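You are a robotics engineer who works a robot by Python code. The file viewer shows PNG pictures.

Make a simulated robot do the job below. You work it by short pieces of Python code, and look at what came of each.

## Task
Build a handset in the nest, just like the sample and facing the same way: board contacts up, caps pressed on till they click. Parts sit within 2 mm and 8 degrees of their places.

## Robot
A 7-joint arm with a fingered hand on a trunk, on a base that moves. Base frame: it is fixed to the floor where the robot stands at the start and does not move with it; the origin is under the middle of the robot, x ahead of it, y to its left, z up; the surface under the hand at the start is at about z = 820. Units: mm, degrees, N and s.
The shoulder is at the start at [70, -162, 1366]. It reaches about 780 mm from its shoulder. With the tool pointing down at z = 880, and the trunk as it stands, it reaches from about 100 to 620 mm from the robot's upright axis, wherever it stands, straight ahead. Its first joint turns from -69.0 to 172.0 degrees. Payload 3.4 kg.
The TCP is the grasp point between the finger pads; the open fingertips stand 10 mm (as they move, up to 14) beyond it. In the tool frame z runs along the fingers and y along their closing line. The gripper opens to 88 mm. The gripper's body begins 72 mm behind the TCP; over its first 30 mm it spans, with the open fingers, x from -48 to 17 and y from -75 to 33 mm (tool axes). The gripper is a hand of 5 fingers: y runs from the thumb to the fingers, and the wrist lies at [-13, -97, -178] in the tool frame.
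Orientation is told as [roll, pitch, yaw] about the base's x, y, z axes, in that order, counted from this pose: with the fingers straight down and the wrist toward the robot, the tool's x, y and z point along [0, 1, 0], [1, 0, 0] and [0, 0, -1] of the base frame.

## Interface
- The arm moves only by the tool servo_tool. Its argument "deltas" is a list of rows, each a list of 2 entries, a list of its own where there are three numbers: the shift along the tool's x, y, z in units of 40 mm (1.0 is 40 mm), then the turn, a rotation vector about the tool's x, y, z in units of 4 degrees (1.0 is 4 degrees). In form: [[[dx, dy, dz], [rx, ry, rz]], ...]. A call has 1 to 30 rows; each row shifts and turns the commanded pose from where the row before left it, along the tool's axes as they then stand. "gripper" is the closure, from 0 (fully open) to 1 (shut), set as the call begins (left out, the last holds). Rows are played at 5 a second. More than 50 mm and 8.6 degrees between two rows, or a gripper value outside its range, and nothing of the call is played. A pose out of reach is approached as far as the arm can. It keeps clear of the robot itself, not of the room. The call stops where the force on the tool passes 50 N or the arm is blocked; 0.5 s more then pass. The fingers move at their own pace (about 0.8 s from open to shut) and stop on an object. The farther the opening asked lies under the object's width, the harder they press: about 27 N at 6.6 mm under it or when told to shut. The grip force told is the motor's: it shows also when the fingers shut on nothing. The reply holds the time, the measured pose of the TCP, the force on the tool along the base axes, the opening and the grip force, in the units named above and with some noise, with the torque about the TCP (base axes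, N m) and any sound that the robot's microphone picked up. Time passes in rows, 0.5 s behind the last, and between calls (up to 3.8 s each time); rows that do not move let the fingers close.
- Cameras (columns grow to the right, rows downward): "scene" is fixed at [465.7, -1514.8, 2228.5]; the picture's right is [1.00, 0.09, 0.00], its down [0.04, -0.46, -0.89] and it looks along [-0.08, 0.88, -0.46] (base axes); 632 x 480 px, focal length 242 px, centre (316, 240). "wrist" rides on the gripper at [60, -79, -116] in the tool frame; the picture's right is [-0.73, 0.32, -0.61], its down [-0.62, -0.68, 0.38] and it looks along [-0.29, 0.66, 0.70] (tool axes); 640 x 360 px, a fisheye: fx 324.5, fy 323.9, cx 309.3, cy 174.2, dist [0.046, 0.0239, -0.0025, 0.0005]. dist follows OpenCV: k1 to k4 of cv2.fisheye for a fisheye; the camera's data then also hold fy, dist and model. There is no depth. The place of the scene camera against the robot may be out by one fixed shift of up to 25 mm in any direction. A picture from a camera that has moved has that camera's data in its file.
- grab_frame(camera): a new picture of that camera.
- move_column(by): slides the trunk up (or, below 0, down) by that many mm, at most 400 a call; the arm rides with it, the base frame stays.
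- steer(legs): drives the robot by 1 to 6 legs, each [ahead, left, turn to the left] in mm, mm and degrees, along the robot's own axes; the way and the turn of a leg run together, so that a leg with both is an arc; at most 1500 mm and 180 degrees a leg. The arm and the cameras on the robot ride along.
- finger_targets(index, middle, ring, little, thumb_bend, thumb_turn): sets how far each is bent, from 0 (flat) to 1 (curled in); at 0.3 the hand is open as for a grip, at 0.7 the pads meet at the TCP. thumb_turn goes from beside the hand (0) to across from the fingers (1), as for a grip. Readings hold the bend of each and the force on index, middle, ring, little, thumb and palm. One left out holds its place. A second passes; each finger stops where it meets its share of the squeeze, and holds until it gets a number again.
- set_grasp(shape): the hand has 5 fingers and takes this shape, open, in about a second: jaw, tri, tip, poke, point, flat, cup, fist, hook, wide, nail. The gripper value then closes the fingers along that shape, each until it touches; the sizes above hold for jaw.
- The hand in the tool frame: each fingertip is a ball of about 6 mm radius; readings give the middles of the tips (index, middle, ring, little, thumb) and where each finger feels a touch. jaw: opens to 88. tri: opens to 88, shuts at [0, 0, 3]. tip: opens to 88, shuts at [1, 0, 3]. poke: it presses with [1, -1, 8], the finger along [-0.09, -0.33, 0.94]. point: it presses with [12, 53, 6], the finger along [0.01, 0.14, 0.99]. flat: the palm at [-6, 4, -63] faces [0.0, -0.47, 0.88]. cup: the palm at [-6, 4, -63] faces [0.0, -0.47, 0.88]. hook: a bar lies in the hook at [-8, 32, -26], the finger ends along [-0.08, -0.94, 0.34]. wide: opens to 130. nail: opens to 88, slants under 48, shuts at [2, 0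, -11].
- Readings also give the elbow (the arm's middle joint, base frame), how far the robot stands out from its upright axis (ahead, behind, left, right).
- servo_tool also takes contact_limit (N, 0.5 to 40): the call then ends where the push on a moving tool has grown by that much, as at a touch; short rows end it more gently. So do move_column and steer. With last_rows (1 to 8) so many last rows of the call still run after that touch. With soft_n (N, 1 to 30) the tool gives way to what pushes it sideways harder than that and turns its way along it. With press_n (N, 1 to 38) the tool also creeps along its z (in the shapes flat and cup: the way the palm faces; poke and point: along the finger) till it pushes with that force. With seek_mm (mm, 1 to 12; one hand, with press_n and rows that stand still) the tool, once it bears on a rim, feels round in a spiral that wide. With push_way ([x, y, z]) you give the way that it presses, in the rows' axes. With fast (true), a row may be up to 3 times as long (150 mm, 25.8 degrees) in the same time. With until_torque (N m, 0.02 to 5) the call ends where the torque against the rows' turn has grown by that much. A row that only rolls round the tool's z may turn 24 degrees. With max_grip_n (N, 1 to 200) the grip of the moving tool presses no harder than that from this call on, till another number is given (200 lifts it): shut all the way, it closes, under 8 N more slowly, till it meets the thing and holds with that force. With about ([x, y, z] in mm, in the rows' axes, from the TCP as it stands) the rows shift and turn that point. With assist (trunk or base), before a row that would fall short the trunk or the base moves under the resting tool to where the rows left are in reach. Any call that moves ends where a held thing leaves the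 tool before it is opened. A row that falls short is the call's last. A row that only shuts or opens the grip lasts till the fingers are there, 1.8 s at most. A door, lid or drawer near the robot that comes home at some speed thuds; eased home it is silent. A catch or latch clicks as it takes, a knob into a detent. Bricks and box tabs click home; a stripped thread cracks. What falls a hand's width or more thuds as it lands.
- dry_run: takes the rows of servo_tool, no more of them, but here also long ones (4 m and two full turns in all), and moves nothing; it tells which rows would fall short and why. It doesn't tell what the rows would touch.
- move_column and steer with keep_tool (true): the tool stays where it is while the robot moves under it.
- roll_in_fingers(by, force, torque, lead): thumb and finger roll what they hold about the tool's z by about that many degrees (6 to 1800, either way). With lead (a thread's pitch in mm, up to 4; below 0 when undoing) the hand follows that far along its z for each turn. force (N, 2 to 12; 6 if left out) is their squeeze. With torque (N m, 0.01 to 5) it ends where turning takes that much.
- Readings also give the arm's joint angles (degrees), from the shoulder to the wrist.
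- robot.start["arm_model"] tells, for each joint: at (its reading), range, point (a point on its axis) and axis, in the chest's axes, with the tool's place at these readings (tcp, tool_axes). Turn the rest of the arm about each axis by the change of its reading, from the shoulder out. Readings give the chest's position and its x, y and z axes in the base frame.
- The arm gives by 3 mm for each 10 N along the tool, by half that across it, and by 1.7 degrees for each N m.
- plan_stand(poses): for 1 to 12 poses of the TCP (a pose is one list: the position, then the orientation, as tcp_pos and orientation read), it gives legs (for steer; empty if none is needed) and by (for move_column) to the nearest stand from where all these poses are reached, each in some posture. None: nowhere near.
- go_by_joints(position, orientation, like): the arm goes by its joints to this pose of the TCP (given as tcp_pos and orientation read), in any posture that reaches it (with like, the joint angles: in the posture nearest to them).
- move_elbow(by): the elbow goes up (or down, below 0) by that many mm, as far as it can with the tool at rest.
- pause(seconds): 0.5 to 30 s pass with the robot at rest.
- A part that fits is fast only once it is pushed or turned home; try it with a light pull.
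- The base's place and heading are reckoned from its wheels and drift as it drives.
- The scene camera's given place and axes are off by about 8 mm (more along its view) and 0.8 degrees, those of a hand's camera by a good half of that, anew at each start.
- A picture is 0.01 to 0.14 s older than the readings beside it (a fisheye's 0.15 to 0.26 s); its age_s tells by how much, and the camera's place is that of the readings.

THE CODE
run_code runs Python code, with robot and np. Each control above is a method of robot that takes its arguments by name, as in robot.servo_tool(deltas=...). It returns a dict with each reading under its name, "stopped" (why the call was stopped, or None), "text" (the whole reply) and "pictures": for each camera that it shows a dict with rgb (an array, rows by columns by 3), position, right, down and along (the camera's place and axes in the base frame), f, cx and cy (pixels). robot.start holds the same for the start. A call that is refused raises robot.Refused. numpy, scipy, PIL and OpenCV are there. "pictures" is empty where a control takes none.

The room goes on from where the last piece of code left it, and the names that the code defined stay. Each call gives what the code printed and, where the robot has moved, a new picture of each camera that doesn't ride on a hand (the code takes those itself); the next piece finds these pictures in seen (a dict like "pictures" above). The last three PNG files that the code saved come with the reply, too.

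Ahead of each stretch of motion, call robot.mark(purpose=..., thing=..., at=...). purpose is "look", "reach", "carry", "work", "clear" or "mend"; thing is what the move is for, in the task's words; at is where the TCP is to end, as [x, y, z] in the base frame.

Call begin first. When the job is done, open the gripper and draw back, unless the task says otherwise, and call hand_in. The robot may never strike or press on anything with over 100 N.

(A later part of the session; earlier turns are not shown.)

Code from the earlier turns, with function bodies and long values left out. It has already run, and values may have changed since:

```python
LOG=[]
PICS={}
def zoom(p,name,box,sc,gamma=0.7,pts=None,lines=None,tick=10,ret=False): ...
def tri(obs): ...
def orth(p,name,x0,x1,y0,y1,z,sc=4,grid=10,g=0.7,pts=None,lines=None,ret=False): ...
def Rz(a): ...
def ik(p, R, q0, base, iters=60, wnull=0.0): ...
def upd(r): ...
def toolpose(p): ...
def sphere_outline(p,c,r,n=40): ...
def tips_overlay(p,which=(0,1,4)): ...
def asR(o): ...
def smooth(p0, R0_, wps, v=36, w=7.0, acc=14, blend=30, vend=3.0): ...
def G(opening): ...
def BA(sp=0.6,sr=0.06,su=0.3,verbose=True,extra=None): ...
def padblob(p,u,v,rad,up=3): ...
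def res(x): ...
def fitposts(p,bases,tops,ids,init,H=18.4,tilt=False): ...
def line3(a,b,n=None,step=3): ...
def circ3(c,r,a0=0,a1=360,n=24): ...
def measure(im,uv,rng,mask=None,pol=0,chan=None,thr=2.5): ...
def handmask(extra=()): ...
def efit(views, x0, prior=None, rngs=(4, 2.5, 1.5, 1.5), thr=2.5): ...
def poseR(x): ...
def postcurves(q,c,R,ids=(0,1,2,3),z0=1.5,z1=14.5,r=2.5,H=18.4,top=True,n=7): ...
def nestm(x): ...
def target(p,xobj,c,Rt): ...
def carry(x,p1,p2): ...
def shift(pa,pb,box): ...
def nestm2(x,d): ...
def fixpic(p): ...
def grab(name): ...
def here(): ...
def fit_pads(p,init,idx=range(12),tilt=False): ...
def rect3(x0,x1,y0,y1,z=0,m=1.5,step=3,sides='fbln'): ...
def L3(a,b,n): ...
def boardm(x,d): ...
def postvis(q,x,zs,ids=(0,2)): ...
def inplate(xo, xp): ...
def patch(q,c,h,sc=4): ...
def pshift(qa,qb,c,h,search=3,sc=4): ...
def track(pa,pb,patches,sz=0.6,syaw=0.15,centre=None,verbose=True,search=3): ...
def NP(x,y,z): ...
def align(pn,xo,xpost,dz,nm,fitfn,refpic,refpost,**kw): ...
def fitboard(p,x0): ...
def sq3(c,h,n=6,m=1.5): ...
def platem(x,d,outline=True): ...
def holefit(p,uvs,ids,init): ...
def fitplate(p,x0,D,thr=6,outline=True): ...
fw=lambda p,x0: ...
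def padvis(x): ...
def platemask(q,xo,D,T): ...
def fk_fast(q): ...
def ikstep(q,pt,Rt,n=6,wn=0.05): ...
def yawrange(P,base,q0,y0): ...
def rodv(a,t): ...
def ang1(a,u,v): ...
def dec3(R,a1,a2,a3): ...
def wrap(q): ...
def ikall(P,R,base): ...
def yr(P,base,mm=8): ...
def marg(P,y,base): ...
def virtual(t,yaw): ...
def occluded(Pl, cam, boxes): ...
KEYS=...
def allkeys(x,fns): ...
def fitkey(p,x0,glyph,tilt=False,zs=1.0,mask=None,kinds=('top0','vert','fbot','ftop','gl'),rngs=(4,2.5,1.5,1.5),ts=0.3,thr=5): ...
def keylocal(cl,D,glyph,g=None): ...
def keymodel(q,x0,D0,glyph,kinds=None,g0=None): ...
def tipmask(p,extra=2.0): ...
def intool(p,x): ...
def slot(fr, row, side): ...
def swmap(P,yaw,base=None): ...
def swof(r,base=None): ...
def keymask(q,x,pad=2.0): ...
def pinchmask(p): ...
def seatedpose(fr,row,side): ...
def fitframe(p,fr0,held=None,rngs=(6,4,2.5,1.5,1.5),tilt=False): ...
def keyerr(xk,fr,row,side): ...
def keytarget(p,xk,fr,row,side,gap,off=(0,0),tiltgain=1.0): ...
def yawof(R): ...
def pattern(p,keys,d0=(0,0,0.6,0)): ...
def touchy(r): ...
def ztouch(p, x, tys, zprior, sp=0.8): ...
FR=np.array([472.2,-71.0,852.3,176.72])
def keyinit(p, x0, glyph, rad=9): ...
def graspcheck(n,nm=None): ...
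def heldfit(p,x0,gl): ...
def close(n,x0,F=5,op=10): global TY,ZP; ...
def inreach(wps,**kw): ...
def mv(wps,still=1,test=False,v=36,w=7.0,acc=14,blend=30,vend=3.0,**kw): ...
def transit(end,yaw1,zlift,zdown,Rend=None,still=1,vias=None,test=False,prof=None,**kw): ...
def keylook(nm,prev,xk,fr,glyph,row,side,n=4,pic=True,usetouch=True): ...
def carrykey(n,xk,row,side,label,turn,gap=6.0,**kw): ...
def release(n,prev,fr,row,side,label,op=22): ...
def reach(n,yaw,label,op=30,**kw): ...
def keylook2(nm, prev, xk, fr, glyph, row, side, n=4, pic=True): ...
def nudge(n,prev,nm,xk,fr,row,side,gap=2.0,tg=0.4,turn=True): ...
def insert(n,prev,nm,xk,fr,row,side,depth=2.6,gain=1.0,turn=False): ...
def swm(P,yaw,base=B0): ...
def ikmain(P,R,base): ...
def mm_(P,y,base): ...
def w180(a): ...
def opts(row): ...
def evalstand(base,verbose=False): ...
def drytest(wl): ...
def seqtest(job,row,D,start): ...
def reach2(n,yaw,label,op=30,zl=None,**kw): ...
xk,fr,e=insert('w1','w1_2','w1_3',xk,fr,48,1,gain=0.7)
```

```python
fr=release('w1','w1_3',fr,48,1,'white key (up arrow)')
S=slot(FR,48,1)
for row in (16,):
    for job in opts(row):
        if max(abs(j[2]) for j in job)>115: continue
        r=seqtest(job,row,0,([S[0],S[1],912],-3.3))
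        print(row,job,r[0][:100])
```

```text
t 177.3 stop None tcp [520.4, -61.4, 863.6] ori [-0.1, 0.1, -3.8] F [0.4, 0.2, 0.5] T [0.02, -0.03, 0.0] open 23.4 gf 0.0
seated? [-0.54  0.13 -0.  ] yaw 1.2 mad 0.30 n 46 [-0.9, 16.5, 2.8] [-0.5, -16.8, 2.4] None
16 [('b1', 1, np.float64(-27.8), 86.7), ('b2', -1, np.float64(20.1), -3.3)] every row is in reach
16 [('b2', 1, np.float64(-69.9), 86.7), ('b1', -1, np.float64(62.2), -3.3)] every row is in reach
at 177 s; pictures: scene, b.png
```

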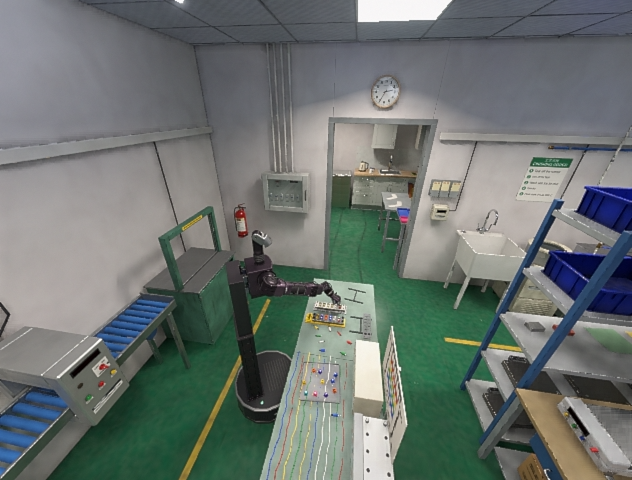

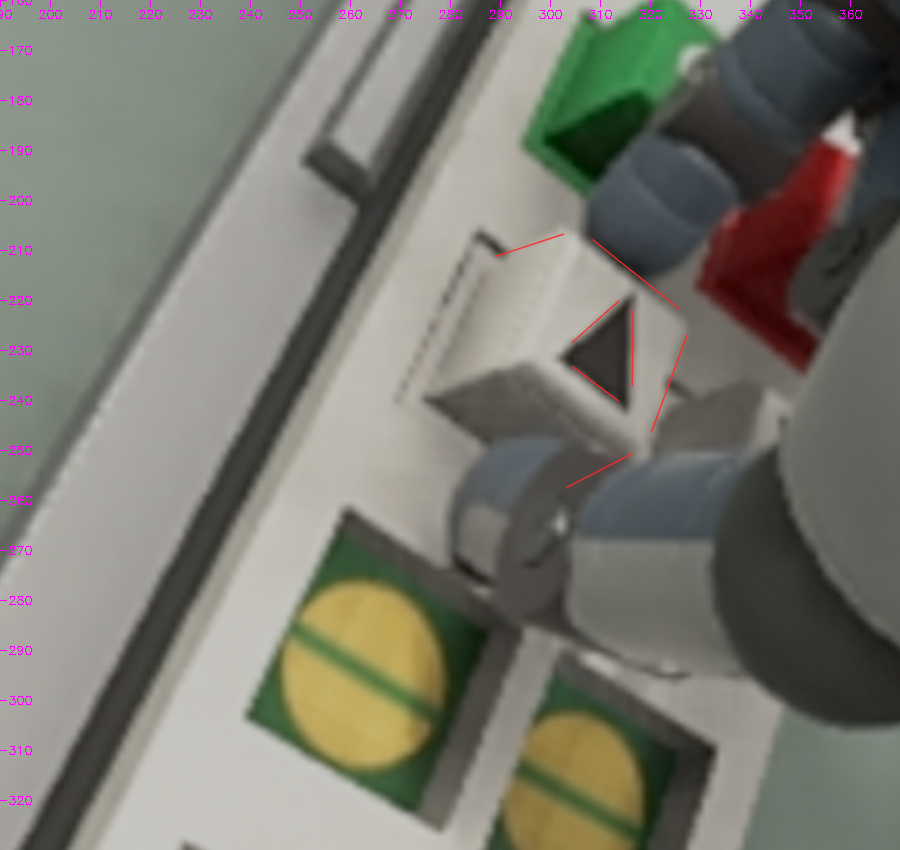

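```python
xg=reach2('b1',-27.8,'blue key (left arrow)',still=2,vias=[(540,-420,0.6),(560,-420,0.5),(500,-420,0.5)])
```

```text
via 540 -420 0.6 rows 18
t 181.9 stop None tcp [535.6, -628.7, 862.7] ori [-0.1, -0.2, -27.5] F [0.4, -0.1, 0.0] T [0.01, 0.02, 0.0] open 23.2 gf 0.0
   q [65.7, 77.3, -123.4, 87.9, 18.9, -39.5, 125.6]
b1_a pattern [-0.58 -1.62  2.05  0.23] ['b1', 'p2'] mad 0.18 | key [ 532.76 -626.77  844.05  -27.73] mad 0.18 n 64 top [ 0.41 -3.46 18.65] foot [ 0.41 -3.51 37.65] yaw -0.2
t 183.3 stop None tcp [536.1, -624.2, 840.5] ori [-0.1, -0.2, -27.5] F [-1.1, -0.6, 0.1] T [0.01, 0.02, 0.01] open 31.4 gf 0.1
   q [61.5, 73.8, -122.7, 84.2, 16.4, -38.2, 130.4]
None
b1_g pattern [ 1.56 -0.11  0.2   0.11] ['b1', 'p2'] mad 0.19 | key [ 534.91 -625.26  842.2   -27.52] mad 0.25 n 64 top [-1.49 -0.56 -1.7 ] foot [-1.47 -0.6  17.3 ] yaw 0.1
at 183 s; pictures: scene, a.png
```

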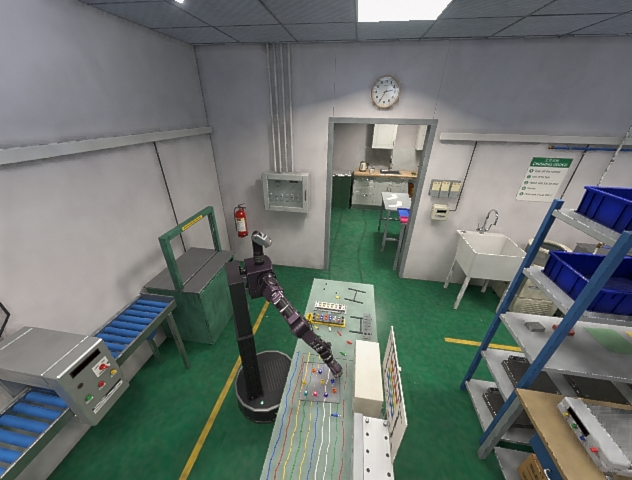

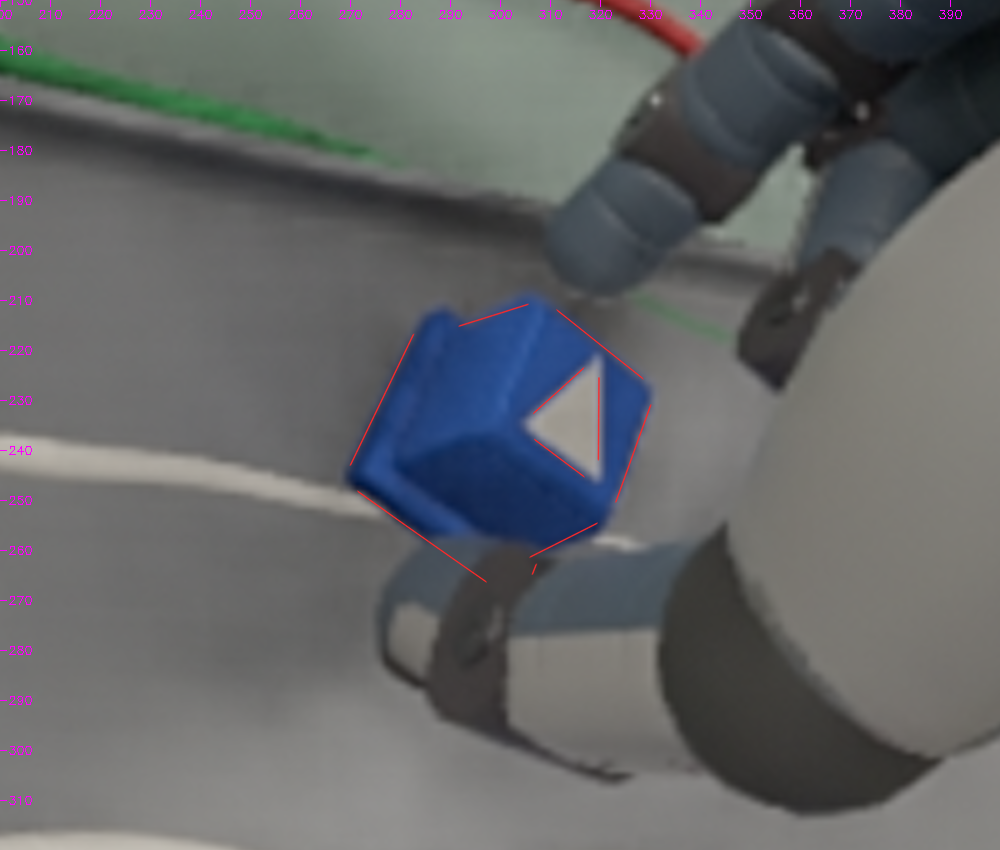

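```python
def fine(n,xg,tol=1.1,op=24):
    t,R=toolpose(PICS[n+'_g']);k=R.T@(xg[:3]-t);d=k-np.array([0.3,-0.2,-3.3])
    if abs(d[0])<tol and abs(d[1])<1.5 and abs(d[2])<1.2: return xg
    t,R=here()
    r=mv([(t+R@d,R)],v=3,acc=3,vend=2,still=1,gripper=G(op))
    print(r.get('touch'))
    return graspcheck(n)
def ok2close(n,xg):
    t,R=toolpose(PICS[n+'_g']);k=R.T@(xg[:3]-t);d=k-np.array([0.3,-0.2,-3.3])
    return abs(d[0])<1.4 and abs(d[1])<2 and abs(d[2])<1.6
xg=fine('b1',xg)
if ok2close('b1',xg): xk=close('b1',xg)
```

```text
t 184.4 stop None tcp [532.8, -625.8, 838.1] ori [-0.1, -0.3, -27.6] F [0.3, 0.1, 0.6] T [0.0, 0.03, -0.01] open 22.7 gf 0.1
   q [60.8, 73.7, -122.6, 83.8, 15.7, -38.0, 131.2]
None
b1_g pattern [-0.39  0.1   1.1   0.12] ['b1'] mad 0.30 | key [ 532.98 -625.05  843.1   -27.37] mad 0.30 n 60 top [ 0.75 -0.17 -5.  ] foot [ 0.76 -0.23 14.  ] yaw 0.2
at 184 s; pictures: scene, a.png
```

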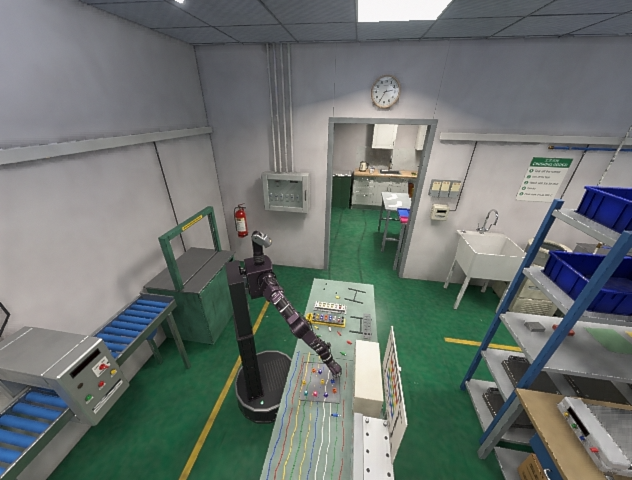

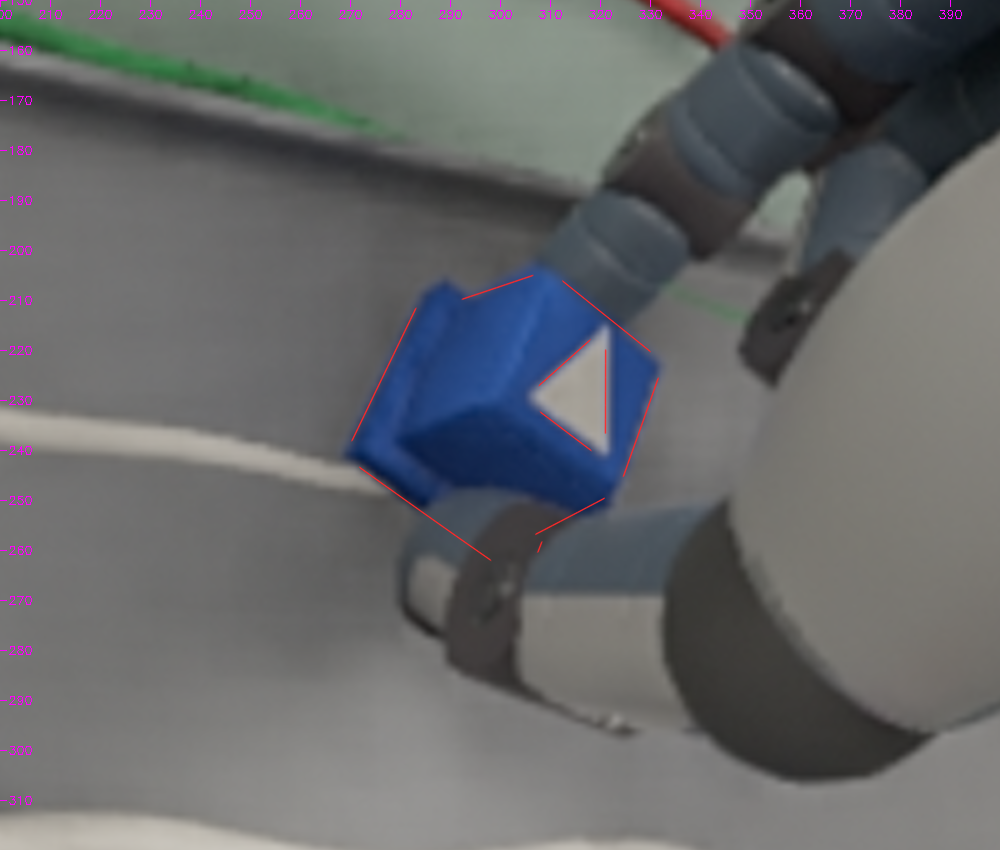

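```python
xk=close('b1',xg)
```

```text
t 185.9 stop None tcp [532.9, -625.8, 838.2] ori [-0.1, -0.3, -27.5] F [0.7, 0.2, 0.3] T [0.0, 0.01, -0.01] open 12.3 gf 5.0
[0.2, 11.8, 2.9] [-0.7, -12.3, 1.4] [[-0.2, 7.8, 2.4], None, None, None, [0.1, -8.3, 1.8]] [4.5, 0.0, 0.1, 0.0, 4.5, 0.0]
  z by touch -5.94 prior -5.30 -> -5.69
mad 0.20 n 58 top [ 0.5   0.53 -5.69] foot [ 0.88 -0.55 13.27] yaw 0.2
at 186 s; pictures: scene, b.png
```

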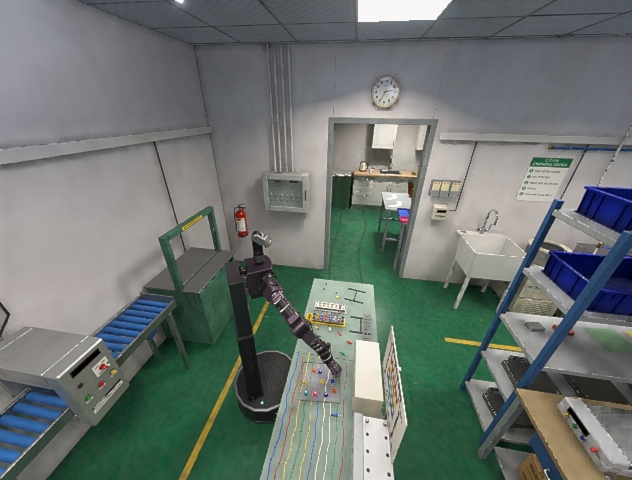

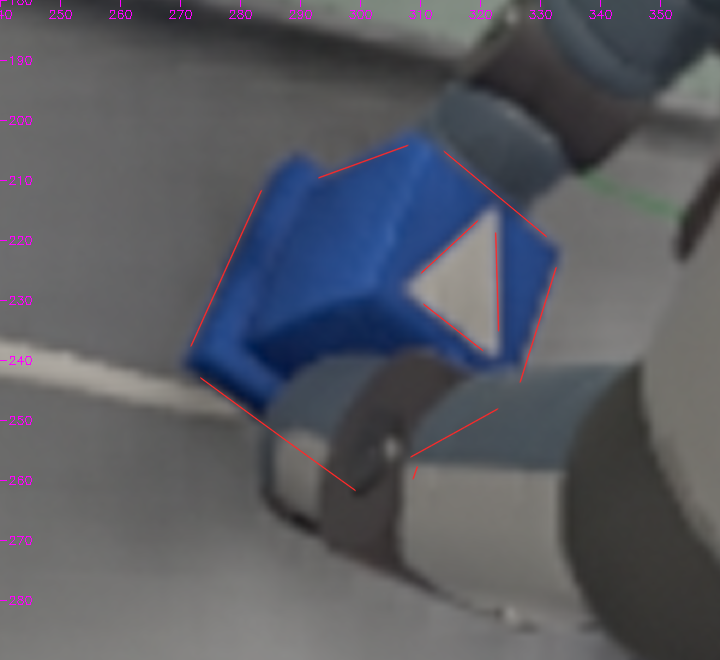

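```python
xk,fr,e=carrykey('b1',xk,16,1,'blue key (left arrow)',86.7,gap=7.0,vias=[(540,-420,0.4),(560,-420,0.5),(560,-420,0.3)])
```

```text
via 540 -420 0.4 rows 24
t 191.7 stop None tcp [490.6, -59.1, 873.9] ori [0.2, -0.1, 86.3] F [0.2, 0.2, -0.4] T [0.03, -0.01, 0.04] open 12.8 gf 4.8
   q [77.0, 7.3, -137.9, 48.4, -9.8, 17.1, 109.8]
  z by touch -6.05 prior -5.69 -> -5.80
b1_1 key mad 0.21 n 57 top [ 0.51  0.62 -5.8 ] foot [ 0.58 -0.9  13.14] yaw -0.2 | frame [472.03 -71.34 851.34 176.54] mad 0.13 n 242 
   ERR [ 1.14 -0.03  9.42] yaw -0.6 tilt [0.6 4.5] [[0.1, 7.4, 3.3], None, None, None, [-0.5, -8.3, 2.2]] [4.0, 0.0, 0.0, 0.1, 4.0, 0.0]
at 192 s; pictures: scene, a.png
```

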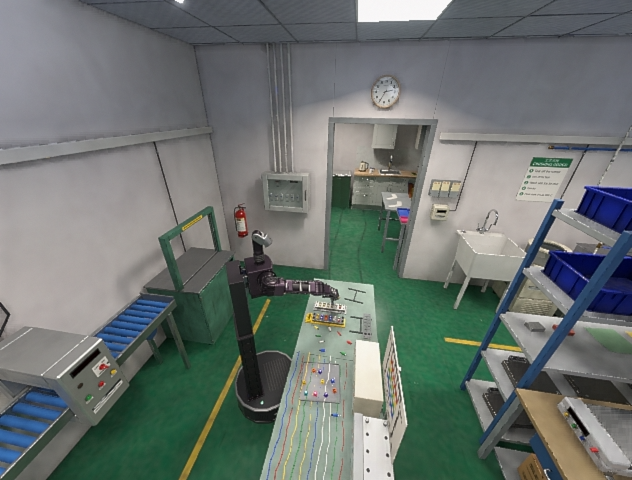

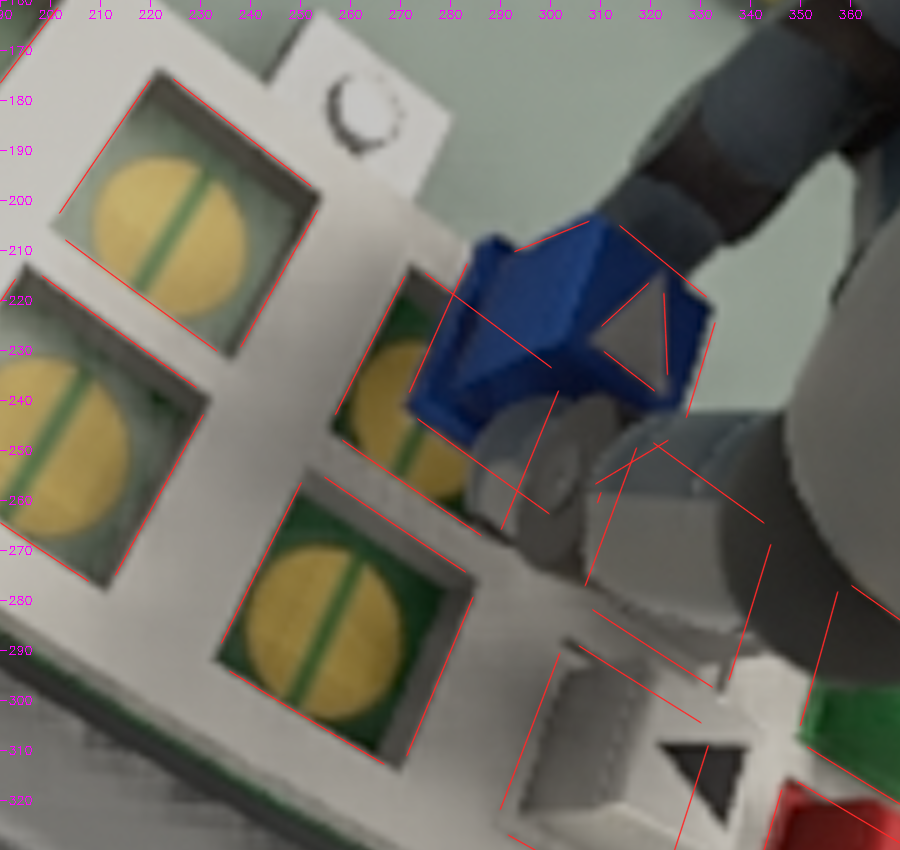

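```python
xk,fr,e=nudge('b1','b1_1','b1_2',xk,fr,16,1,gap=2.3)
```

```text
t 193.0 stop None tcp [489.7, -59.0, 866.1] ori [0.1, -1.7, 86.8] F [-0.2, -0.1, -0.4] T [0.02, 0.02, 0.0] open 12.8 gf 4.9
   q [74.1, 9.2, -131.3, 47.7, -18.1, 17.4, 111.5]
b1_2 top moved [-0.01  0.01] yaw 0.2 mad 0.26 | frame [472.12 -71.03 851.33 176.61] mad 0.11 n 219 
   ERR [0.22 0.04 1.61] yaw 0.1 tilt [0.3 2.9] [[0.1, 7.9, 3.2], None, None, None, [-0.3, -8.2, 1.9]] [4.0, 0.1, 0.0, 0.0, 4.0, 0.0]
at 193 s; pictures: scene, a.png
```

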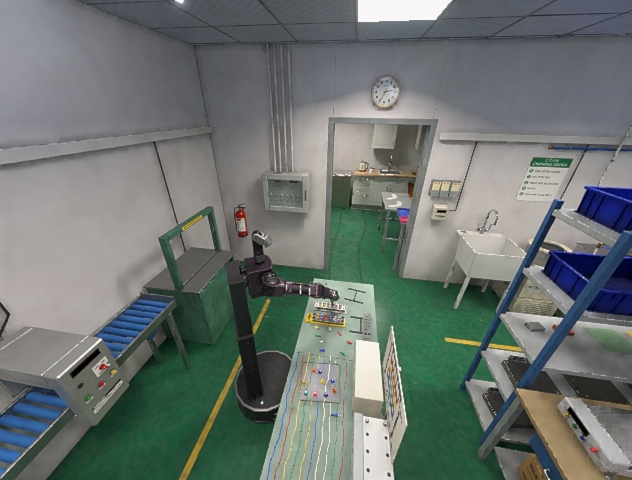

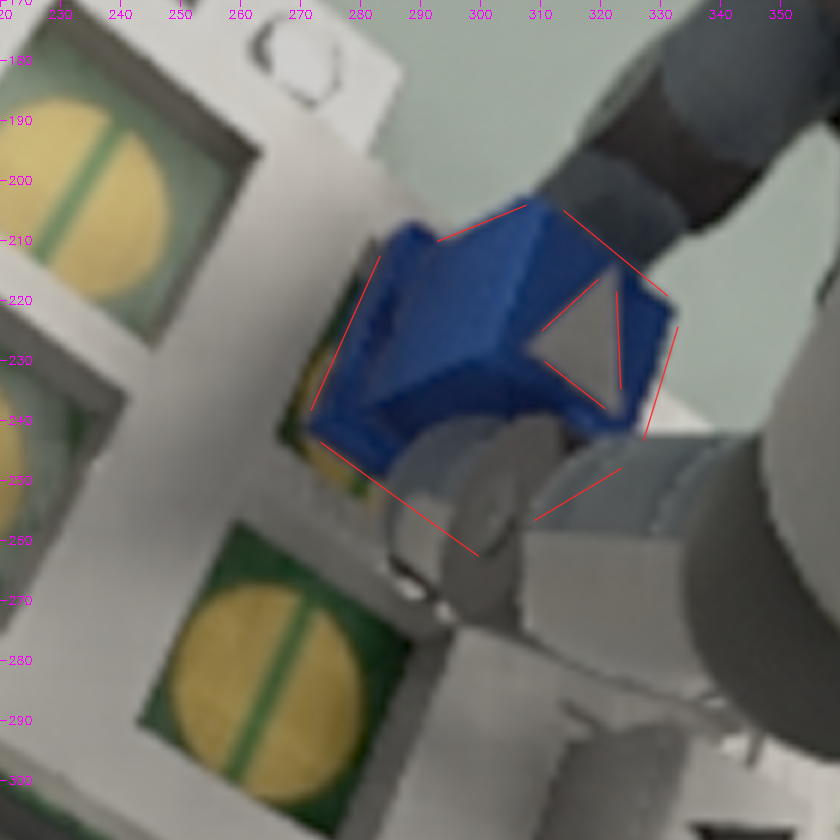

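```python
xk,fr,e=insert('b1','b1_2','b1_3',xk,fr,16,1,gain=0.7,depth=2.4)
```

```text
t 194.5 stop stopped in row 4: the force on the tool changed by as much as was asked; the commanded pose now lies on the row's line, as far along as the tool got tcp [489.8, -59.5, 862.5] ori [0.1, -1.7, 86.8] F [-0.5, 0.9, -1.0] T [-0.02, 0.0, 0.04] open 10.1 gf 5.1
   q [73.2, 9.0, -130.9, 46.6, -18.1, 17.8, 110.9]
b1_3 top moved [-0.79 -1.17] yaw 0.2 mad 0.20 | frame [472.65 -71.34 851.81 176.63] mad 0.12 n 219 
   ERR [-0.94 -1.38 -2.47] yaw 0.0 tilt [0.4 2.9] [[1.2, 7.7, 3.3], None, None, None, [0.5, -7.7, 1.5]] [3.8, 0.1, 0.1, 0.1, 3.8, 0.0]
at 194 s; pictures: scene, a.png
```

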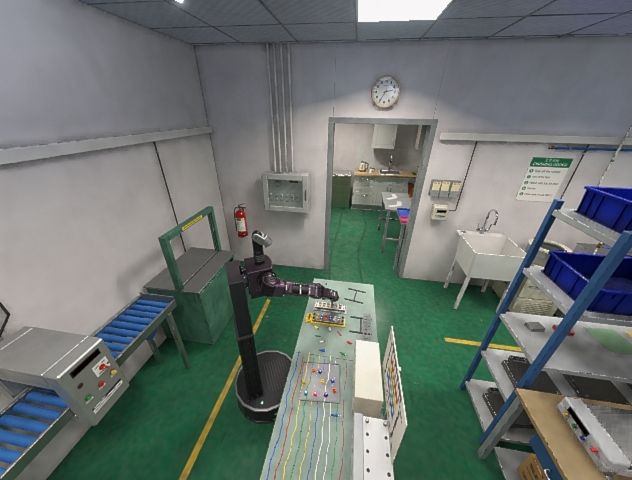

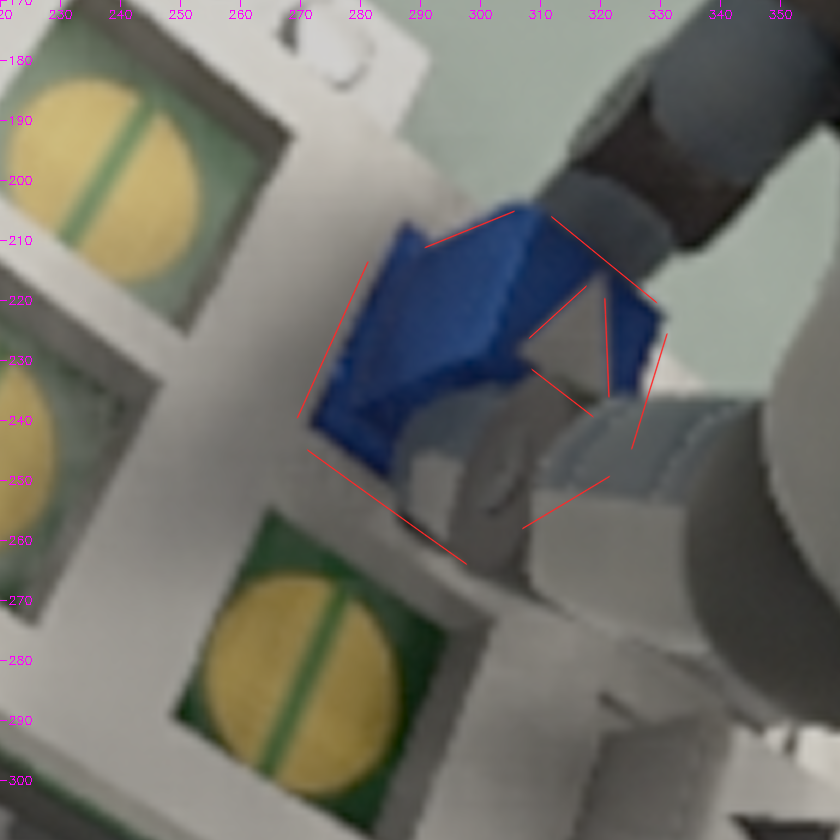

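```python
fr=release('b1','b1_3',fr,16,1,'blue key (left arrow)')
```

```text
t 196.7 stop None tcp [488.7, -59.3, 862.4] ori [0.1, -1.7, 86.8] F [0.5, 0.9, 0.1] T [-0.01, -0.04, -0.02] open 23.5 gf 0.1
seated? [-0.06  0.39 -0.  ] yaw 0.2 mad 0.30 n 45 [0.7, 17.0, 3.4] [-0.4, -16.3, 2.8] None
at 197 s; pictures: scene, b.png
```

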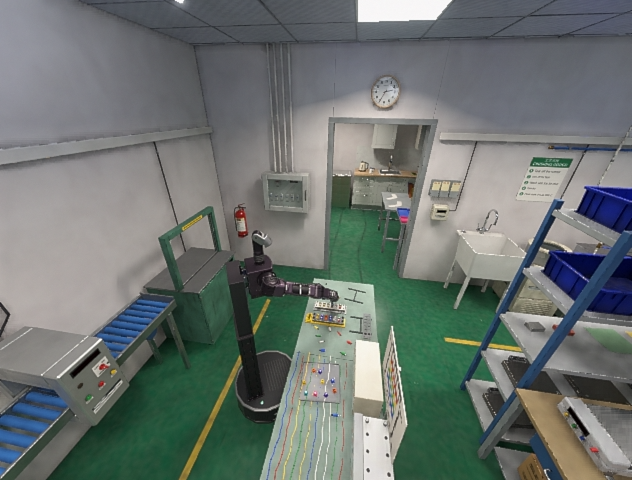

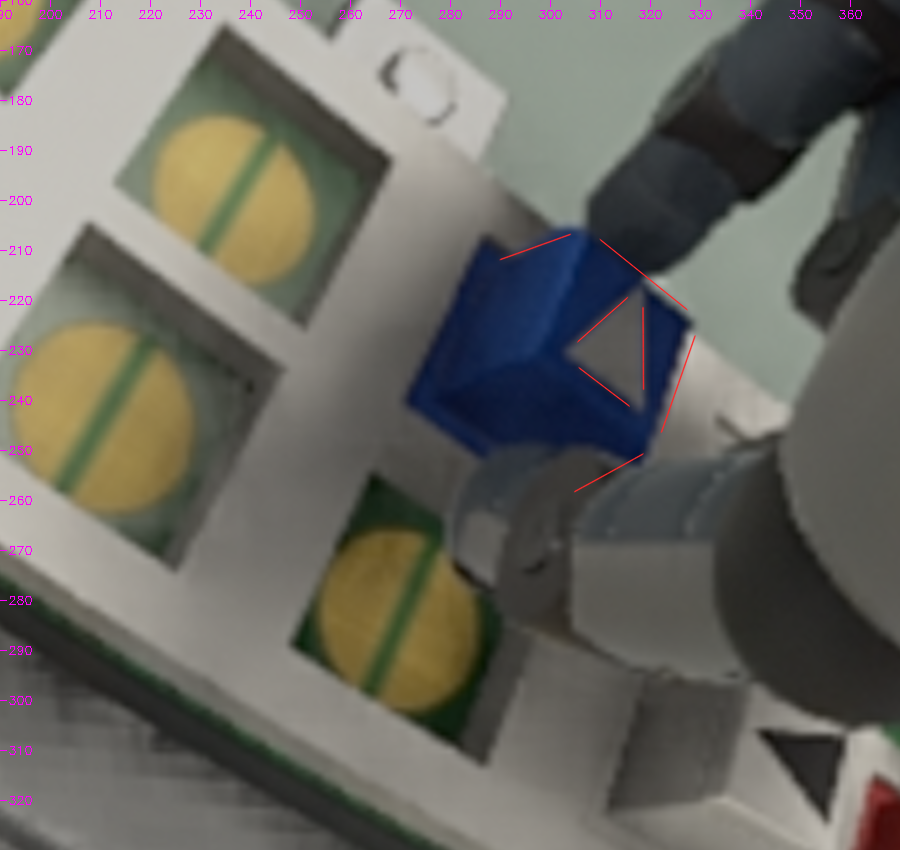

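```python
xg=reach2('b2',20.1,'blue key (right arrow)',still=2,vias=[(520,-420,0.6),(560,-420,0.5),(500,-420,0.5)])
```

```text
via 520 -420 0.6 rows 19
t 204.0 stop None tcp [516.8, -663.5, 859.6] ori [0.1, -0.1, 20.3] F [-0.2, 0.0, 0.1] T [0.02, -0.01, 0.04] open 23.5 gf 0.0
   q [-17.3, 41.0, 32.7, 72.4, -114.2, 50.8, 142.3]
b2_a pattern [ 1.69  0.94  0.7  -0.14] ['b2', 'y1', 'p1'] mad 0.41 | key [ 518.03 -662.53  842.7   -70.78] mad 0.25 n 68 top [ 0.45  1.47 16.91] foot [ 0.4   1.44 35.91] yaw -0.9
t 205.2 stop None tcp [518.0, -663.3, 839.4] ori [-0.2, -0.1, 19.3] F [0.4, -0.6, 0.3] T [0.01, -0.01, -0.01] open 30.9 gf 0.1
   q [-14.7, 39.9, 30.8, 68.1, -114.7, 48.2, 140.1]
None
b2_g pattern [-0.79  0.26 -0.33 -0.08] ['b2', 'p1'] mad 0.32 | key [ 515.8  -663.65  841.67  -70.9 ] mad 0.20 n 66 top [ 0.39 -2.18 -2.28] foot [ 0.43 -2.23 16.72] yaw -0.1
at 205 s; pictures: scene, a.png
```

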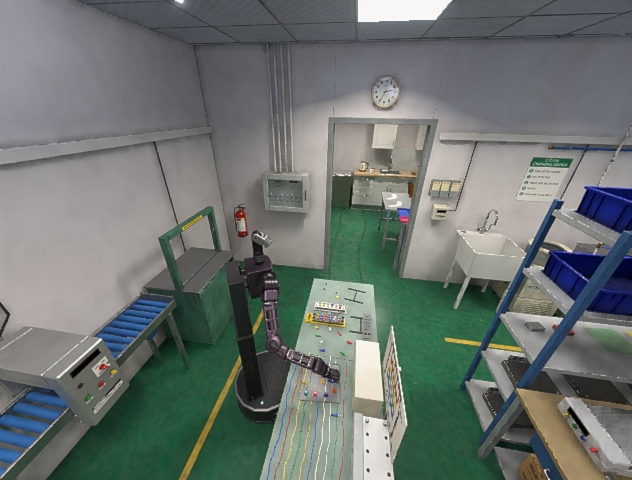

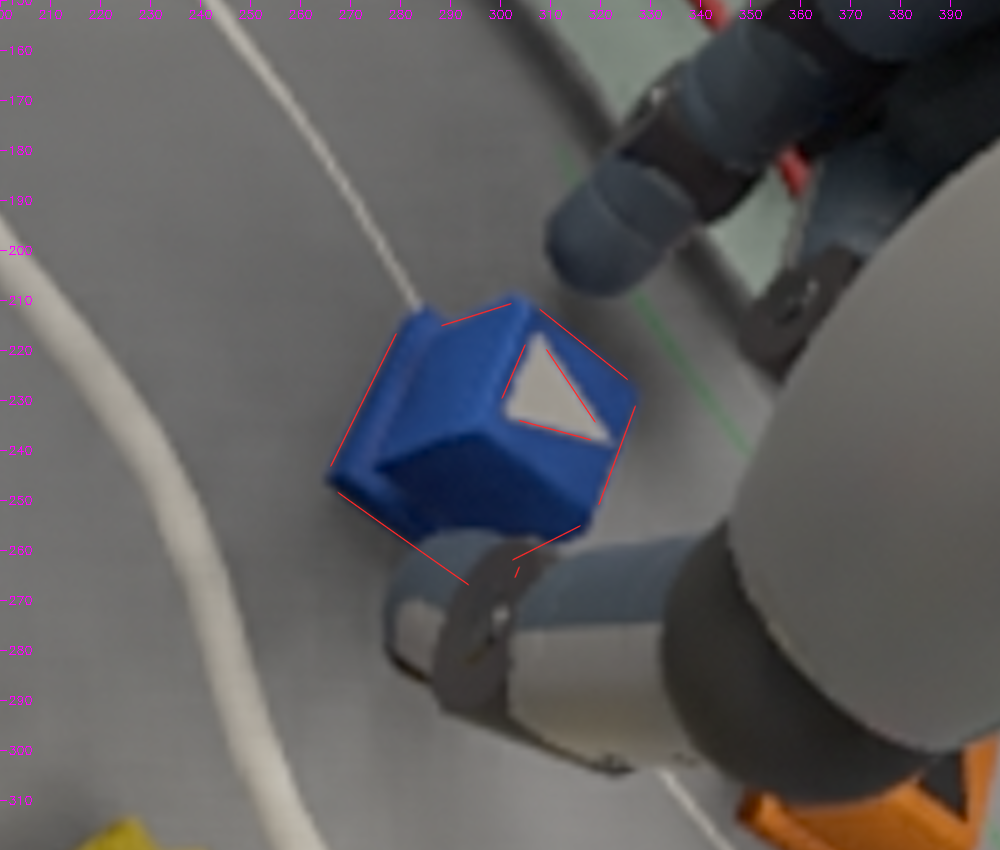

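```python
print([ (L['time'],L['elbow']) for L in LOG[-4:]])
xg=fine('b2',xg)
if ok2close('b2',xg): xk=close('b2',xg)
print(LOG[-1]['elbow'])
```

```text
[(194.5, [383.6, -329.1, 1206.6]), (196.7, [382.2, -330.4, 1207.7]), (204.0, [176.3, -649.3, 1094.5]), (205.2, [184.6, -643.4, 1086.7])]
t 206.3 stop None tcp [517.7, -665.2, 840.1] ori [-0.2, -0.1, 19.3] F [0.8, -0.8, -0.1] T [0.02, 0.01, 0.04] open 22.7 gf 0.2
   q [-14.8, 39.9, 31.0, 67.7, -114.4, 48.1, 139.6]
None
b2_g pattern [ 0.57 -0.29  2.7   0.02] ['b2', 'y1', 'p1'] mad 0.44 | key [ 516.88 -663.77  844.7   -70.71] mad 0.31 n 65 top [ 1.61 -0.3  -4.61] foot [ 1.67 -0.32 14.39] yaw 0.1
t 207.7 stop None tcp [517.8, -665.2, 840.2] ori [-0.2, -0.1, 19.3] F [0.8, -0.8, 0.6] T [0.0, 0.01, -0.01] open 11.7 gf 4.9
[0.7, 10.4, 4.1] [-0.5, -13.1, 2.2] [[-0.4, 6.9, 3.8], None, None, None, [-0.1, -8.5, 1.9]] [4.2, 0.1, 0.0, 0.0, 4.2, 0.1]
  z by touch -4.07 prior -4.91 -> -4.40
mad 0.18 n 62 top [ 1.09 -0.64 -4.4 ] foot [ 1.35 -1.17 14.59] yaw 0.3
[184.6, -643.4, 1086.7]
at 208 s; pictures: scene, a.png, b.png
```

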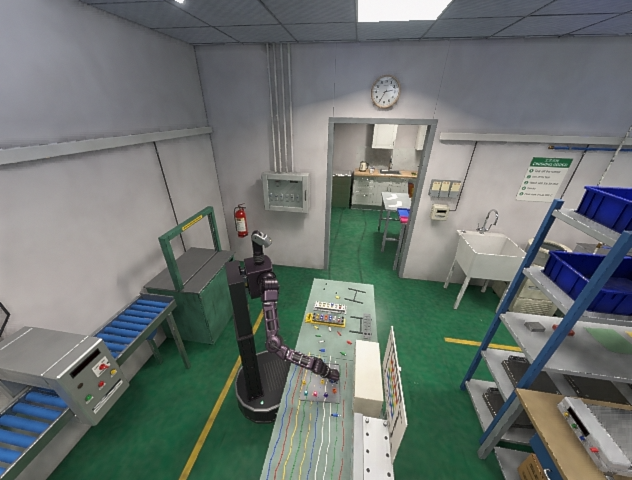

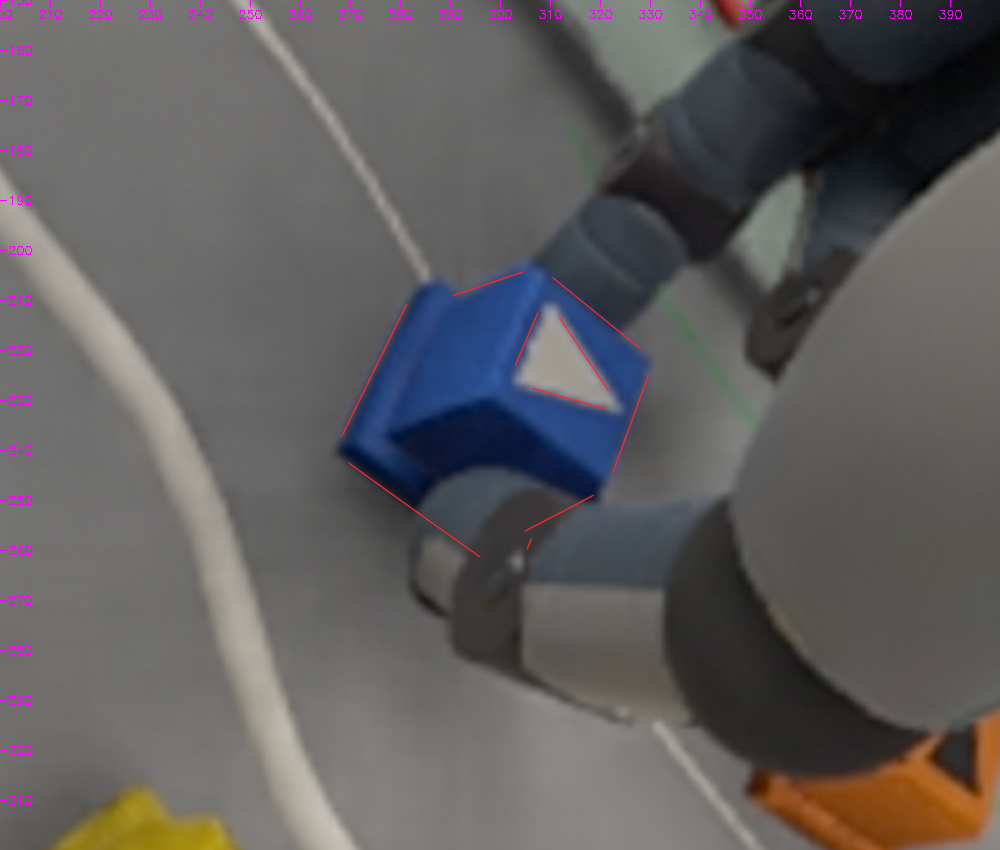

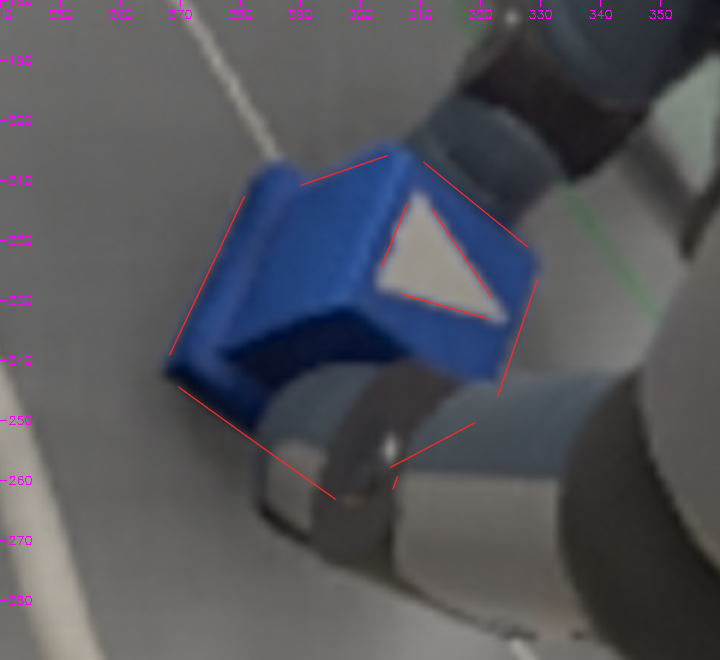

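```python
xk,fr,e=carrykey('b2',xk,16,-1,'blue key (right arrow)',-93.3,gap=7.5,vias=[(510,-420,0.4),(540,-420,0.4),(560,-420,0.5),(560,-420,0.3)])
print(LOG[-1]['elbow'])
```

```text
via 510 -420 0.4 rows 22
t 215.1 stop None tcp [488.0, -84.3, 873.8] ori [0.0, 0.0, -3.5] F [-0.5, 0.7, 0.5] T [-0.02, 0.0, 0.01] open 11.7 gf 5.3
   q [65.3, 6.9, -106.6, 62.8, 35.7, -71.1, 111.0]
  z by touch -3.30 prior -4.40 -> -4.09
b2_1 key mad 0.20 n 59 top [ 1.44 -0.21 -4.09] foot [ 2.97 -1.03 14.83] yaw 0.5 | frame [471.78 -71.07 853.72 176.76] mad 0.09 n 105 
   ERR [-0.07  3.19  5.26] yaw 0.2 tilt [ 2.5 -4.7] [[-0.1, 8.2, 2.5], None, None, None, [-0.9, -8.4, 1.5]] [4.0, 0.0, 0.1, 0.0, 4.1, 0.1]
[368.0, -318.7, 1174.5]
at 215 s; pictures: scene, a.png
```

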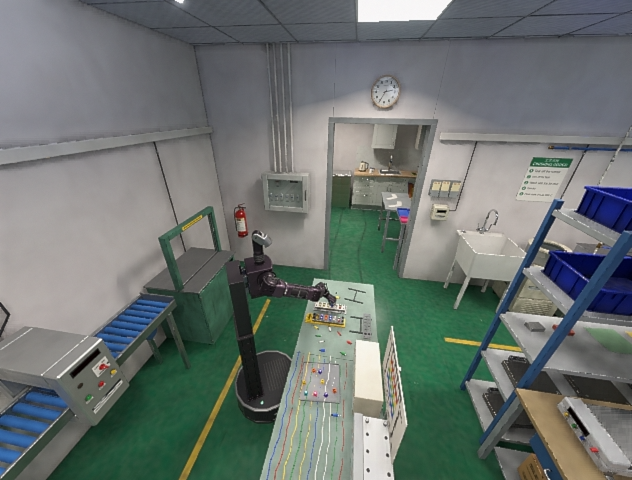

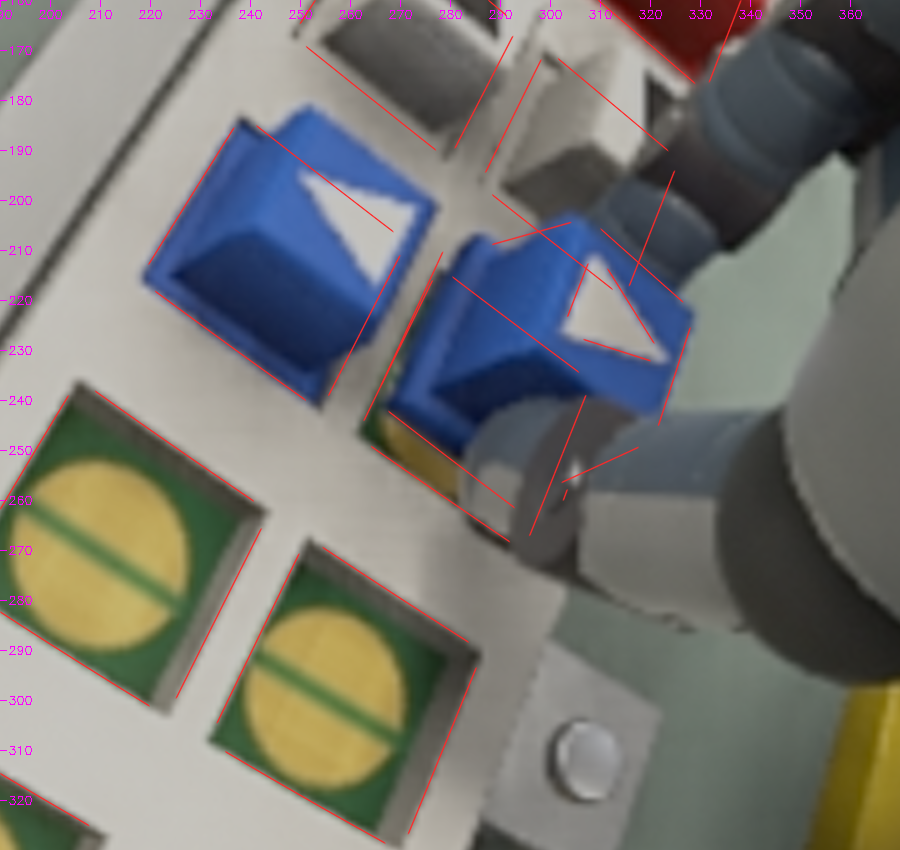

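```python
xk,fr,e=nudge('b2','b2_1','b2_2',xk,fr,16,-1,gap=2.6,tg=0.5)
```

```text
t 216.1 stop None tcp [487.6, -89.1, 870.6] ori [-2.5, -0.8, -3.5] F [-0.4, -1.4, -0.4] T [-0.02, 0.02, -0.02] open 11.7 gf 4.7
   q [65.2, 5.8, -107.2, 61.4, 35.9, -72.8, 109.8]
b2_2 top moved [ 0.   -0.05] yaw 0.1 mad 0.18 | frame [471.16 -71.9  852.87 176.84] mad 0.14 n 117 
   ERR [ 0.59 -1.48  2.78] yaw 0.0 tilt [ 1.6 -2.2] [[-0.9, 7.9, 3.0], None, None, None, [0.4, -8.7, 2.0]] [3.9, 0.0, 0.1, 0.0, 4.1, 0.0]
at 216 s; pictures: scene, a.png
```

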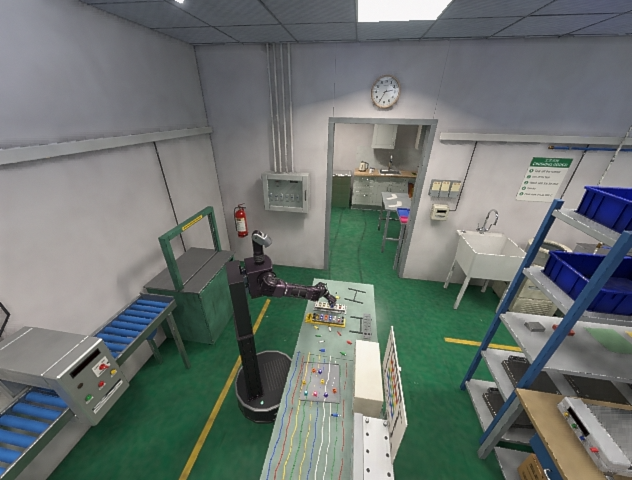

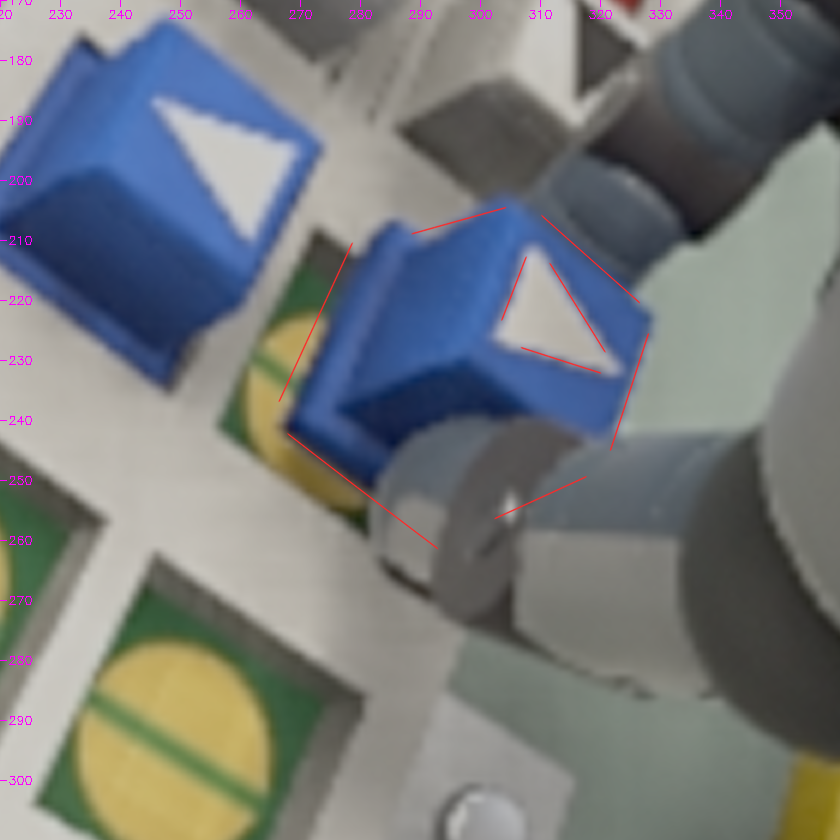

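```python
p=PICS['b2_2'];gl=KEYS['b2'][3]
xh,_=heldfit(PICS['b2_h'],carry(xk,p,PICS['b2_h']),gl)
print(intool(PICS['b2_h'],xh))
x0=carry(xh,PICS['b2_h'],p)
x1,ink=heldfit(p,x0,gl)
print(intool(p,x1),'mad',ink['mad'],ink['n'])
fr1,inf=fitframe(p,fr,x1,rngs=(3,2,1.5,1.5))
print(keyerr(x1,fr1,16,-1))
zoom(p,'a.png',(220,170,360,310),6,gamma=0.6,lines=ink['lines'][0])
```

```text
top [ 0.93 -0.41 -4.09] foot [ 1.27 -1.04 14.9 ] yaw 0.3
top [ 1.24 -0.18 -4.09] foot [ 1.7  -1.15 14.88] yaw 0.0 mad 0.248724477969084 60
(array([ 0.44765388, -2.67859292,  2.80643406]), np.float64(-0.575567643404554), array([2.04701181, 0.99840091]))
at 216 s; pictures: a.png
```

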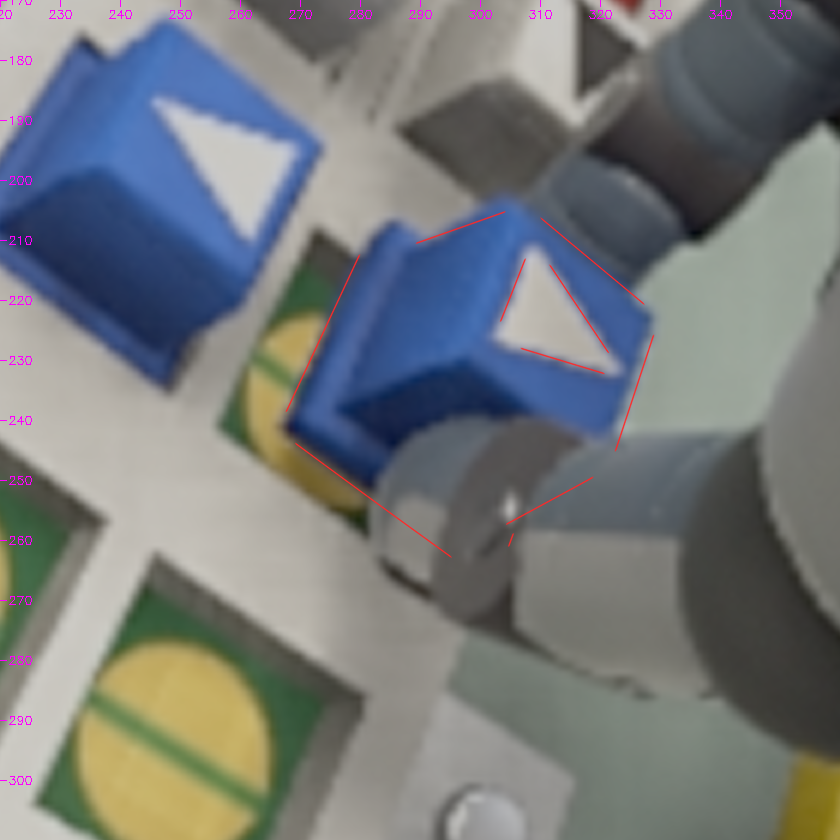

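```python
xk,fr=x1,fr1
def nudge2(n,prev,nm,xk,fr,row,side,gap=2.0,gain=0.85):
    p=PICS[prev];t,R=toolpose(p);e,dy,tl=keyerr(xk,fr,row,side)
    tA=t-Rz(fr[3]-180)@[e[0]*gain,e[1]*gain,e[2]-gap]
    r=mv([(tA,R)],v=4,acc=3,vend=2,still=2)
    return keylook2(nm,prev,xk,fr,KEYS[n][3],row,side)
xk,fr,e=nudge2('b2','b2_2','b2_3',xk,fr,16,-1,gap=2.2)
```

```text
t 217.0 stop None tcp [487.0, -83.8, 869.6] ori [-2.5, -0.8, -3.5] F [-0.1, -0.1, 0.1] T [0.03, -0.03, -0.03] open 11.7 gf 4.9
   q [65.0, 5.1, -107.1, 60.3, 36.0, -72.5, 109.4]
b2_3 top moved [0. 0.] yaw -0.1 mad 0.28 | frame [471.   -74.08 851.43 176.72] mad 0.12 n 64 
   ERR [-0.4   4.78  3.22] yaw -0.4 tilt [2.1 1.1] [[0.0, 7.3, 3.9], None, None, None, [0.1, -8.4, 2.3]] [4.0, 0.0, 0.1, 0.1, 4.1, 0.0]
at 217 s; pictures: scene, a.png
```

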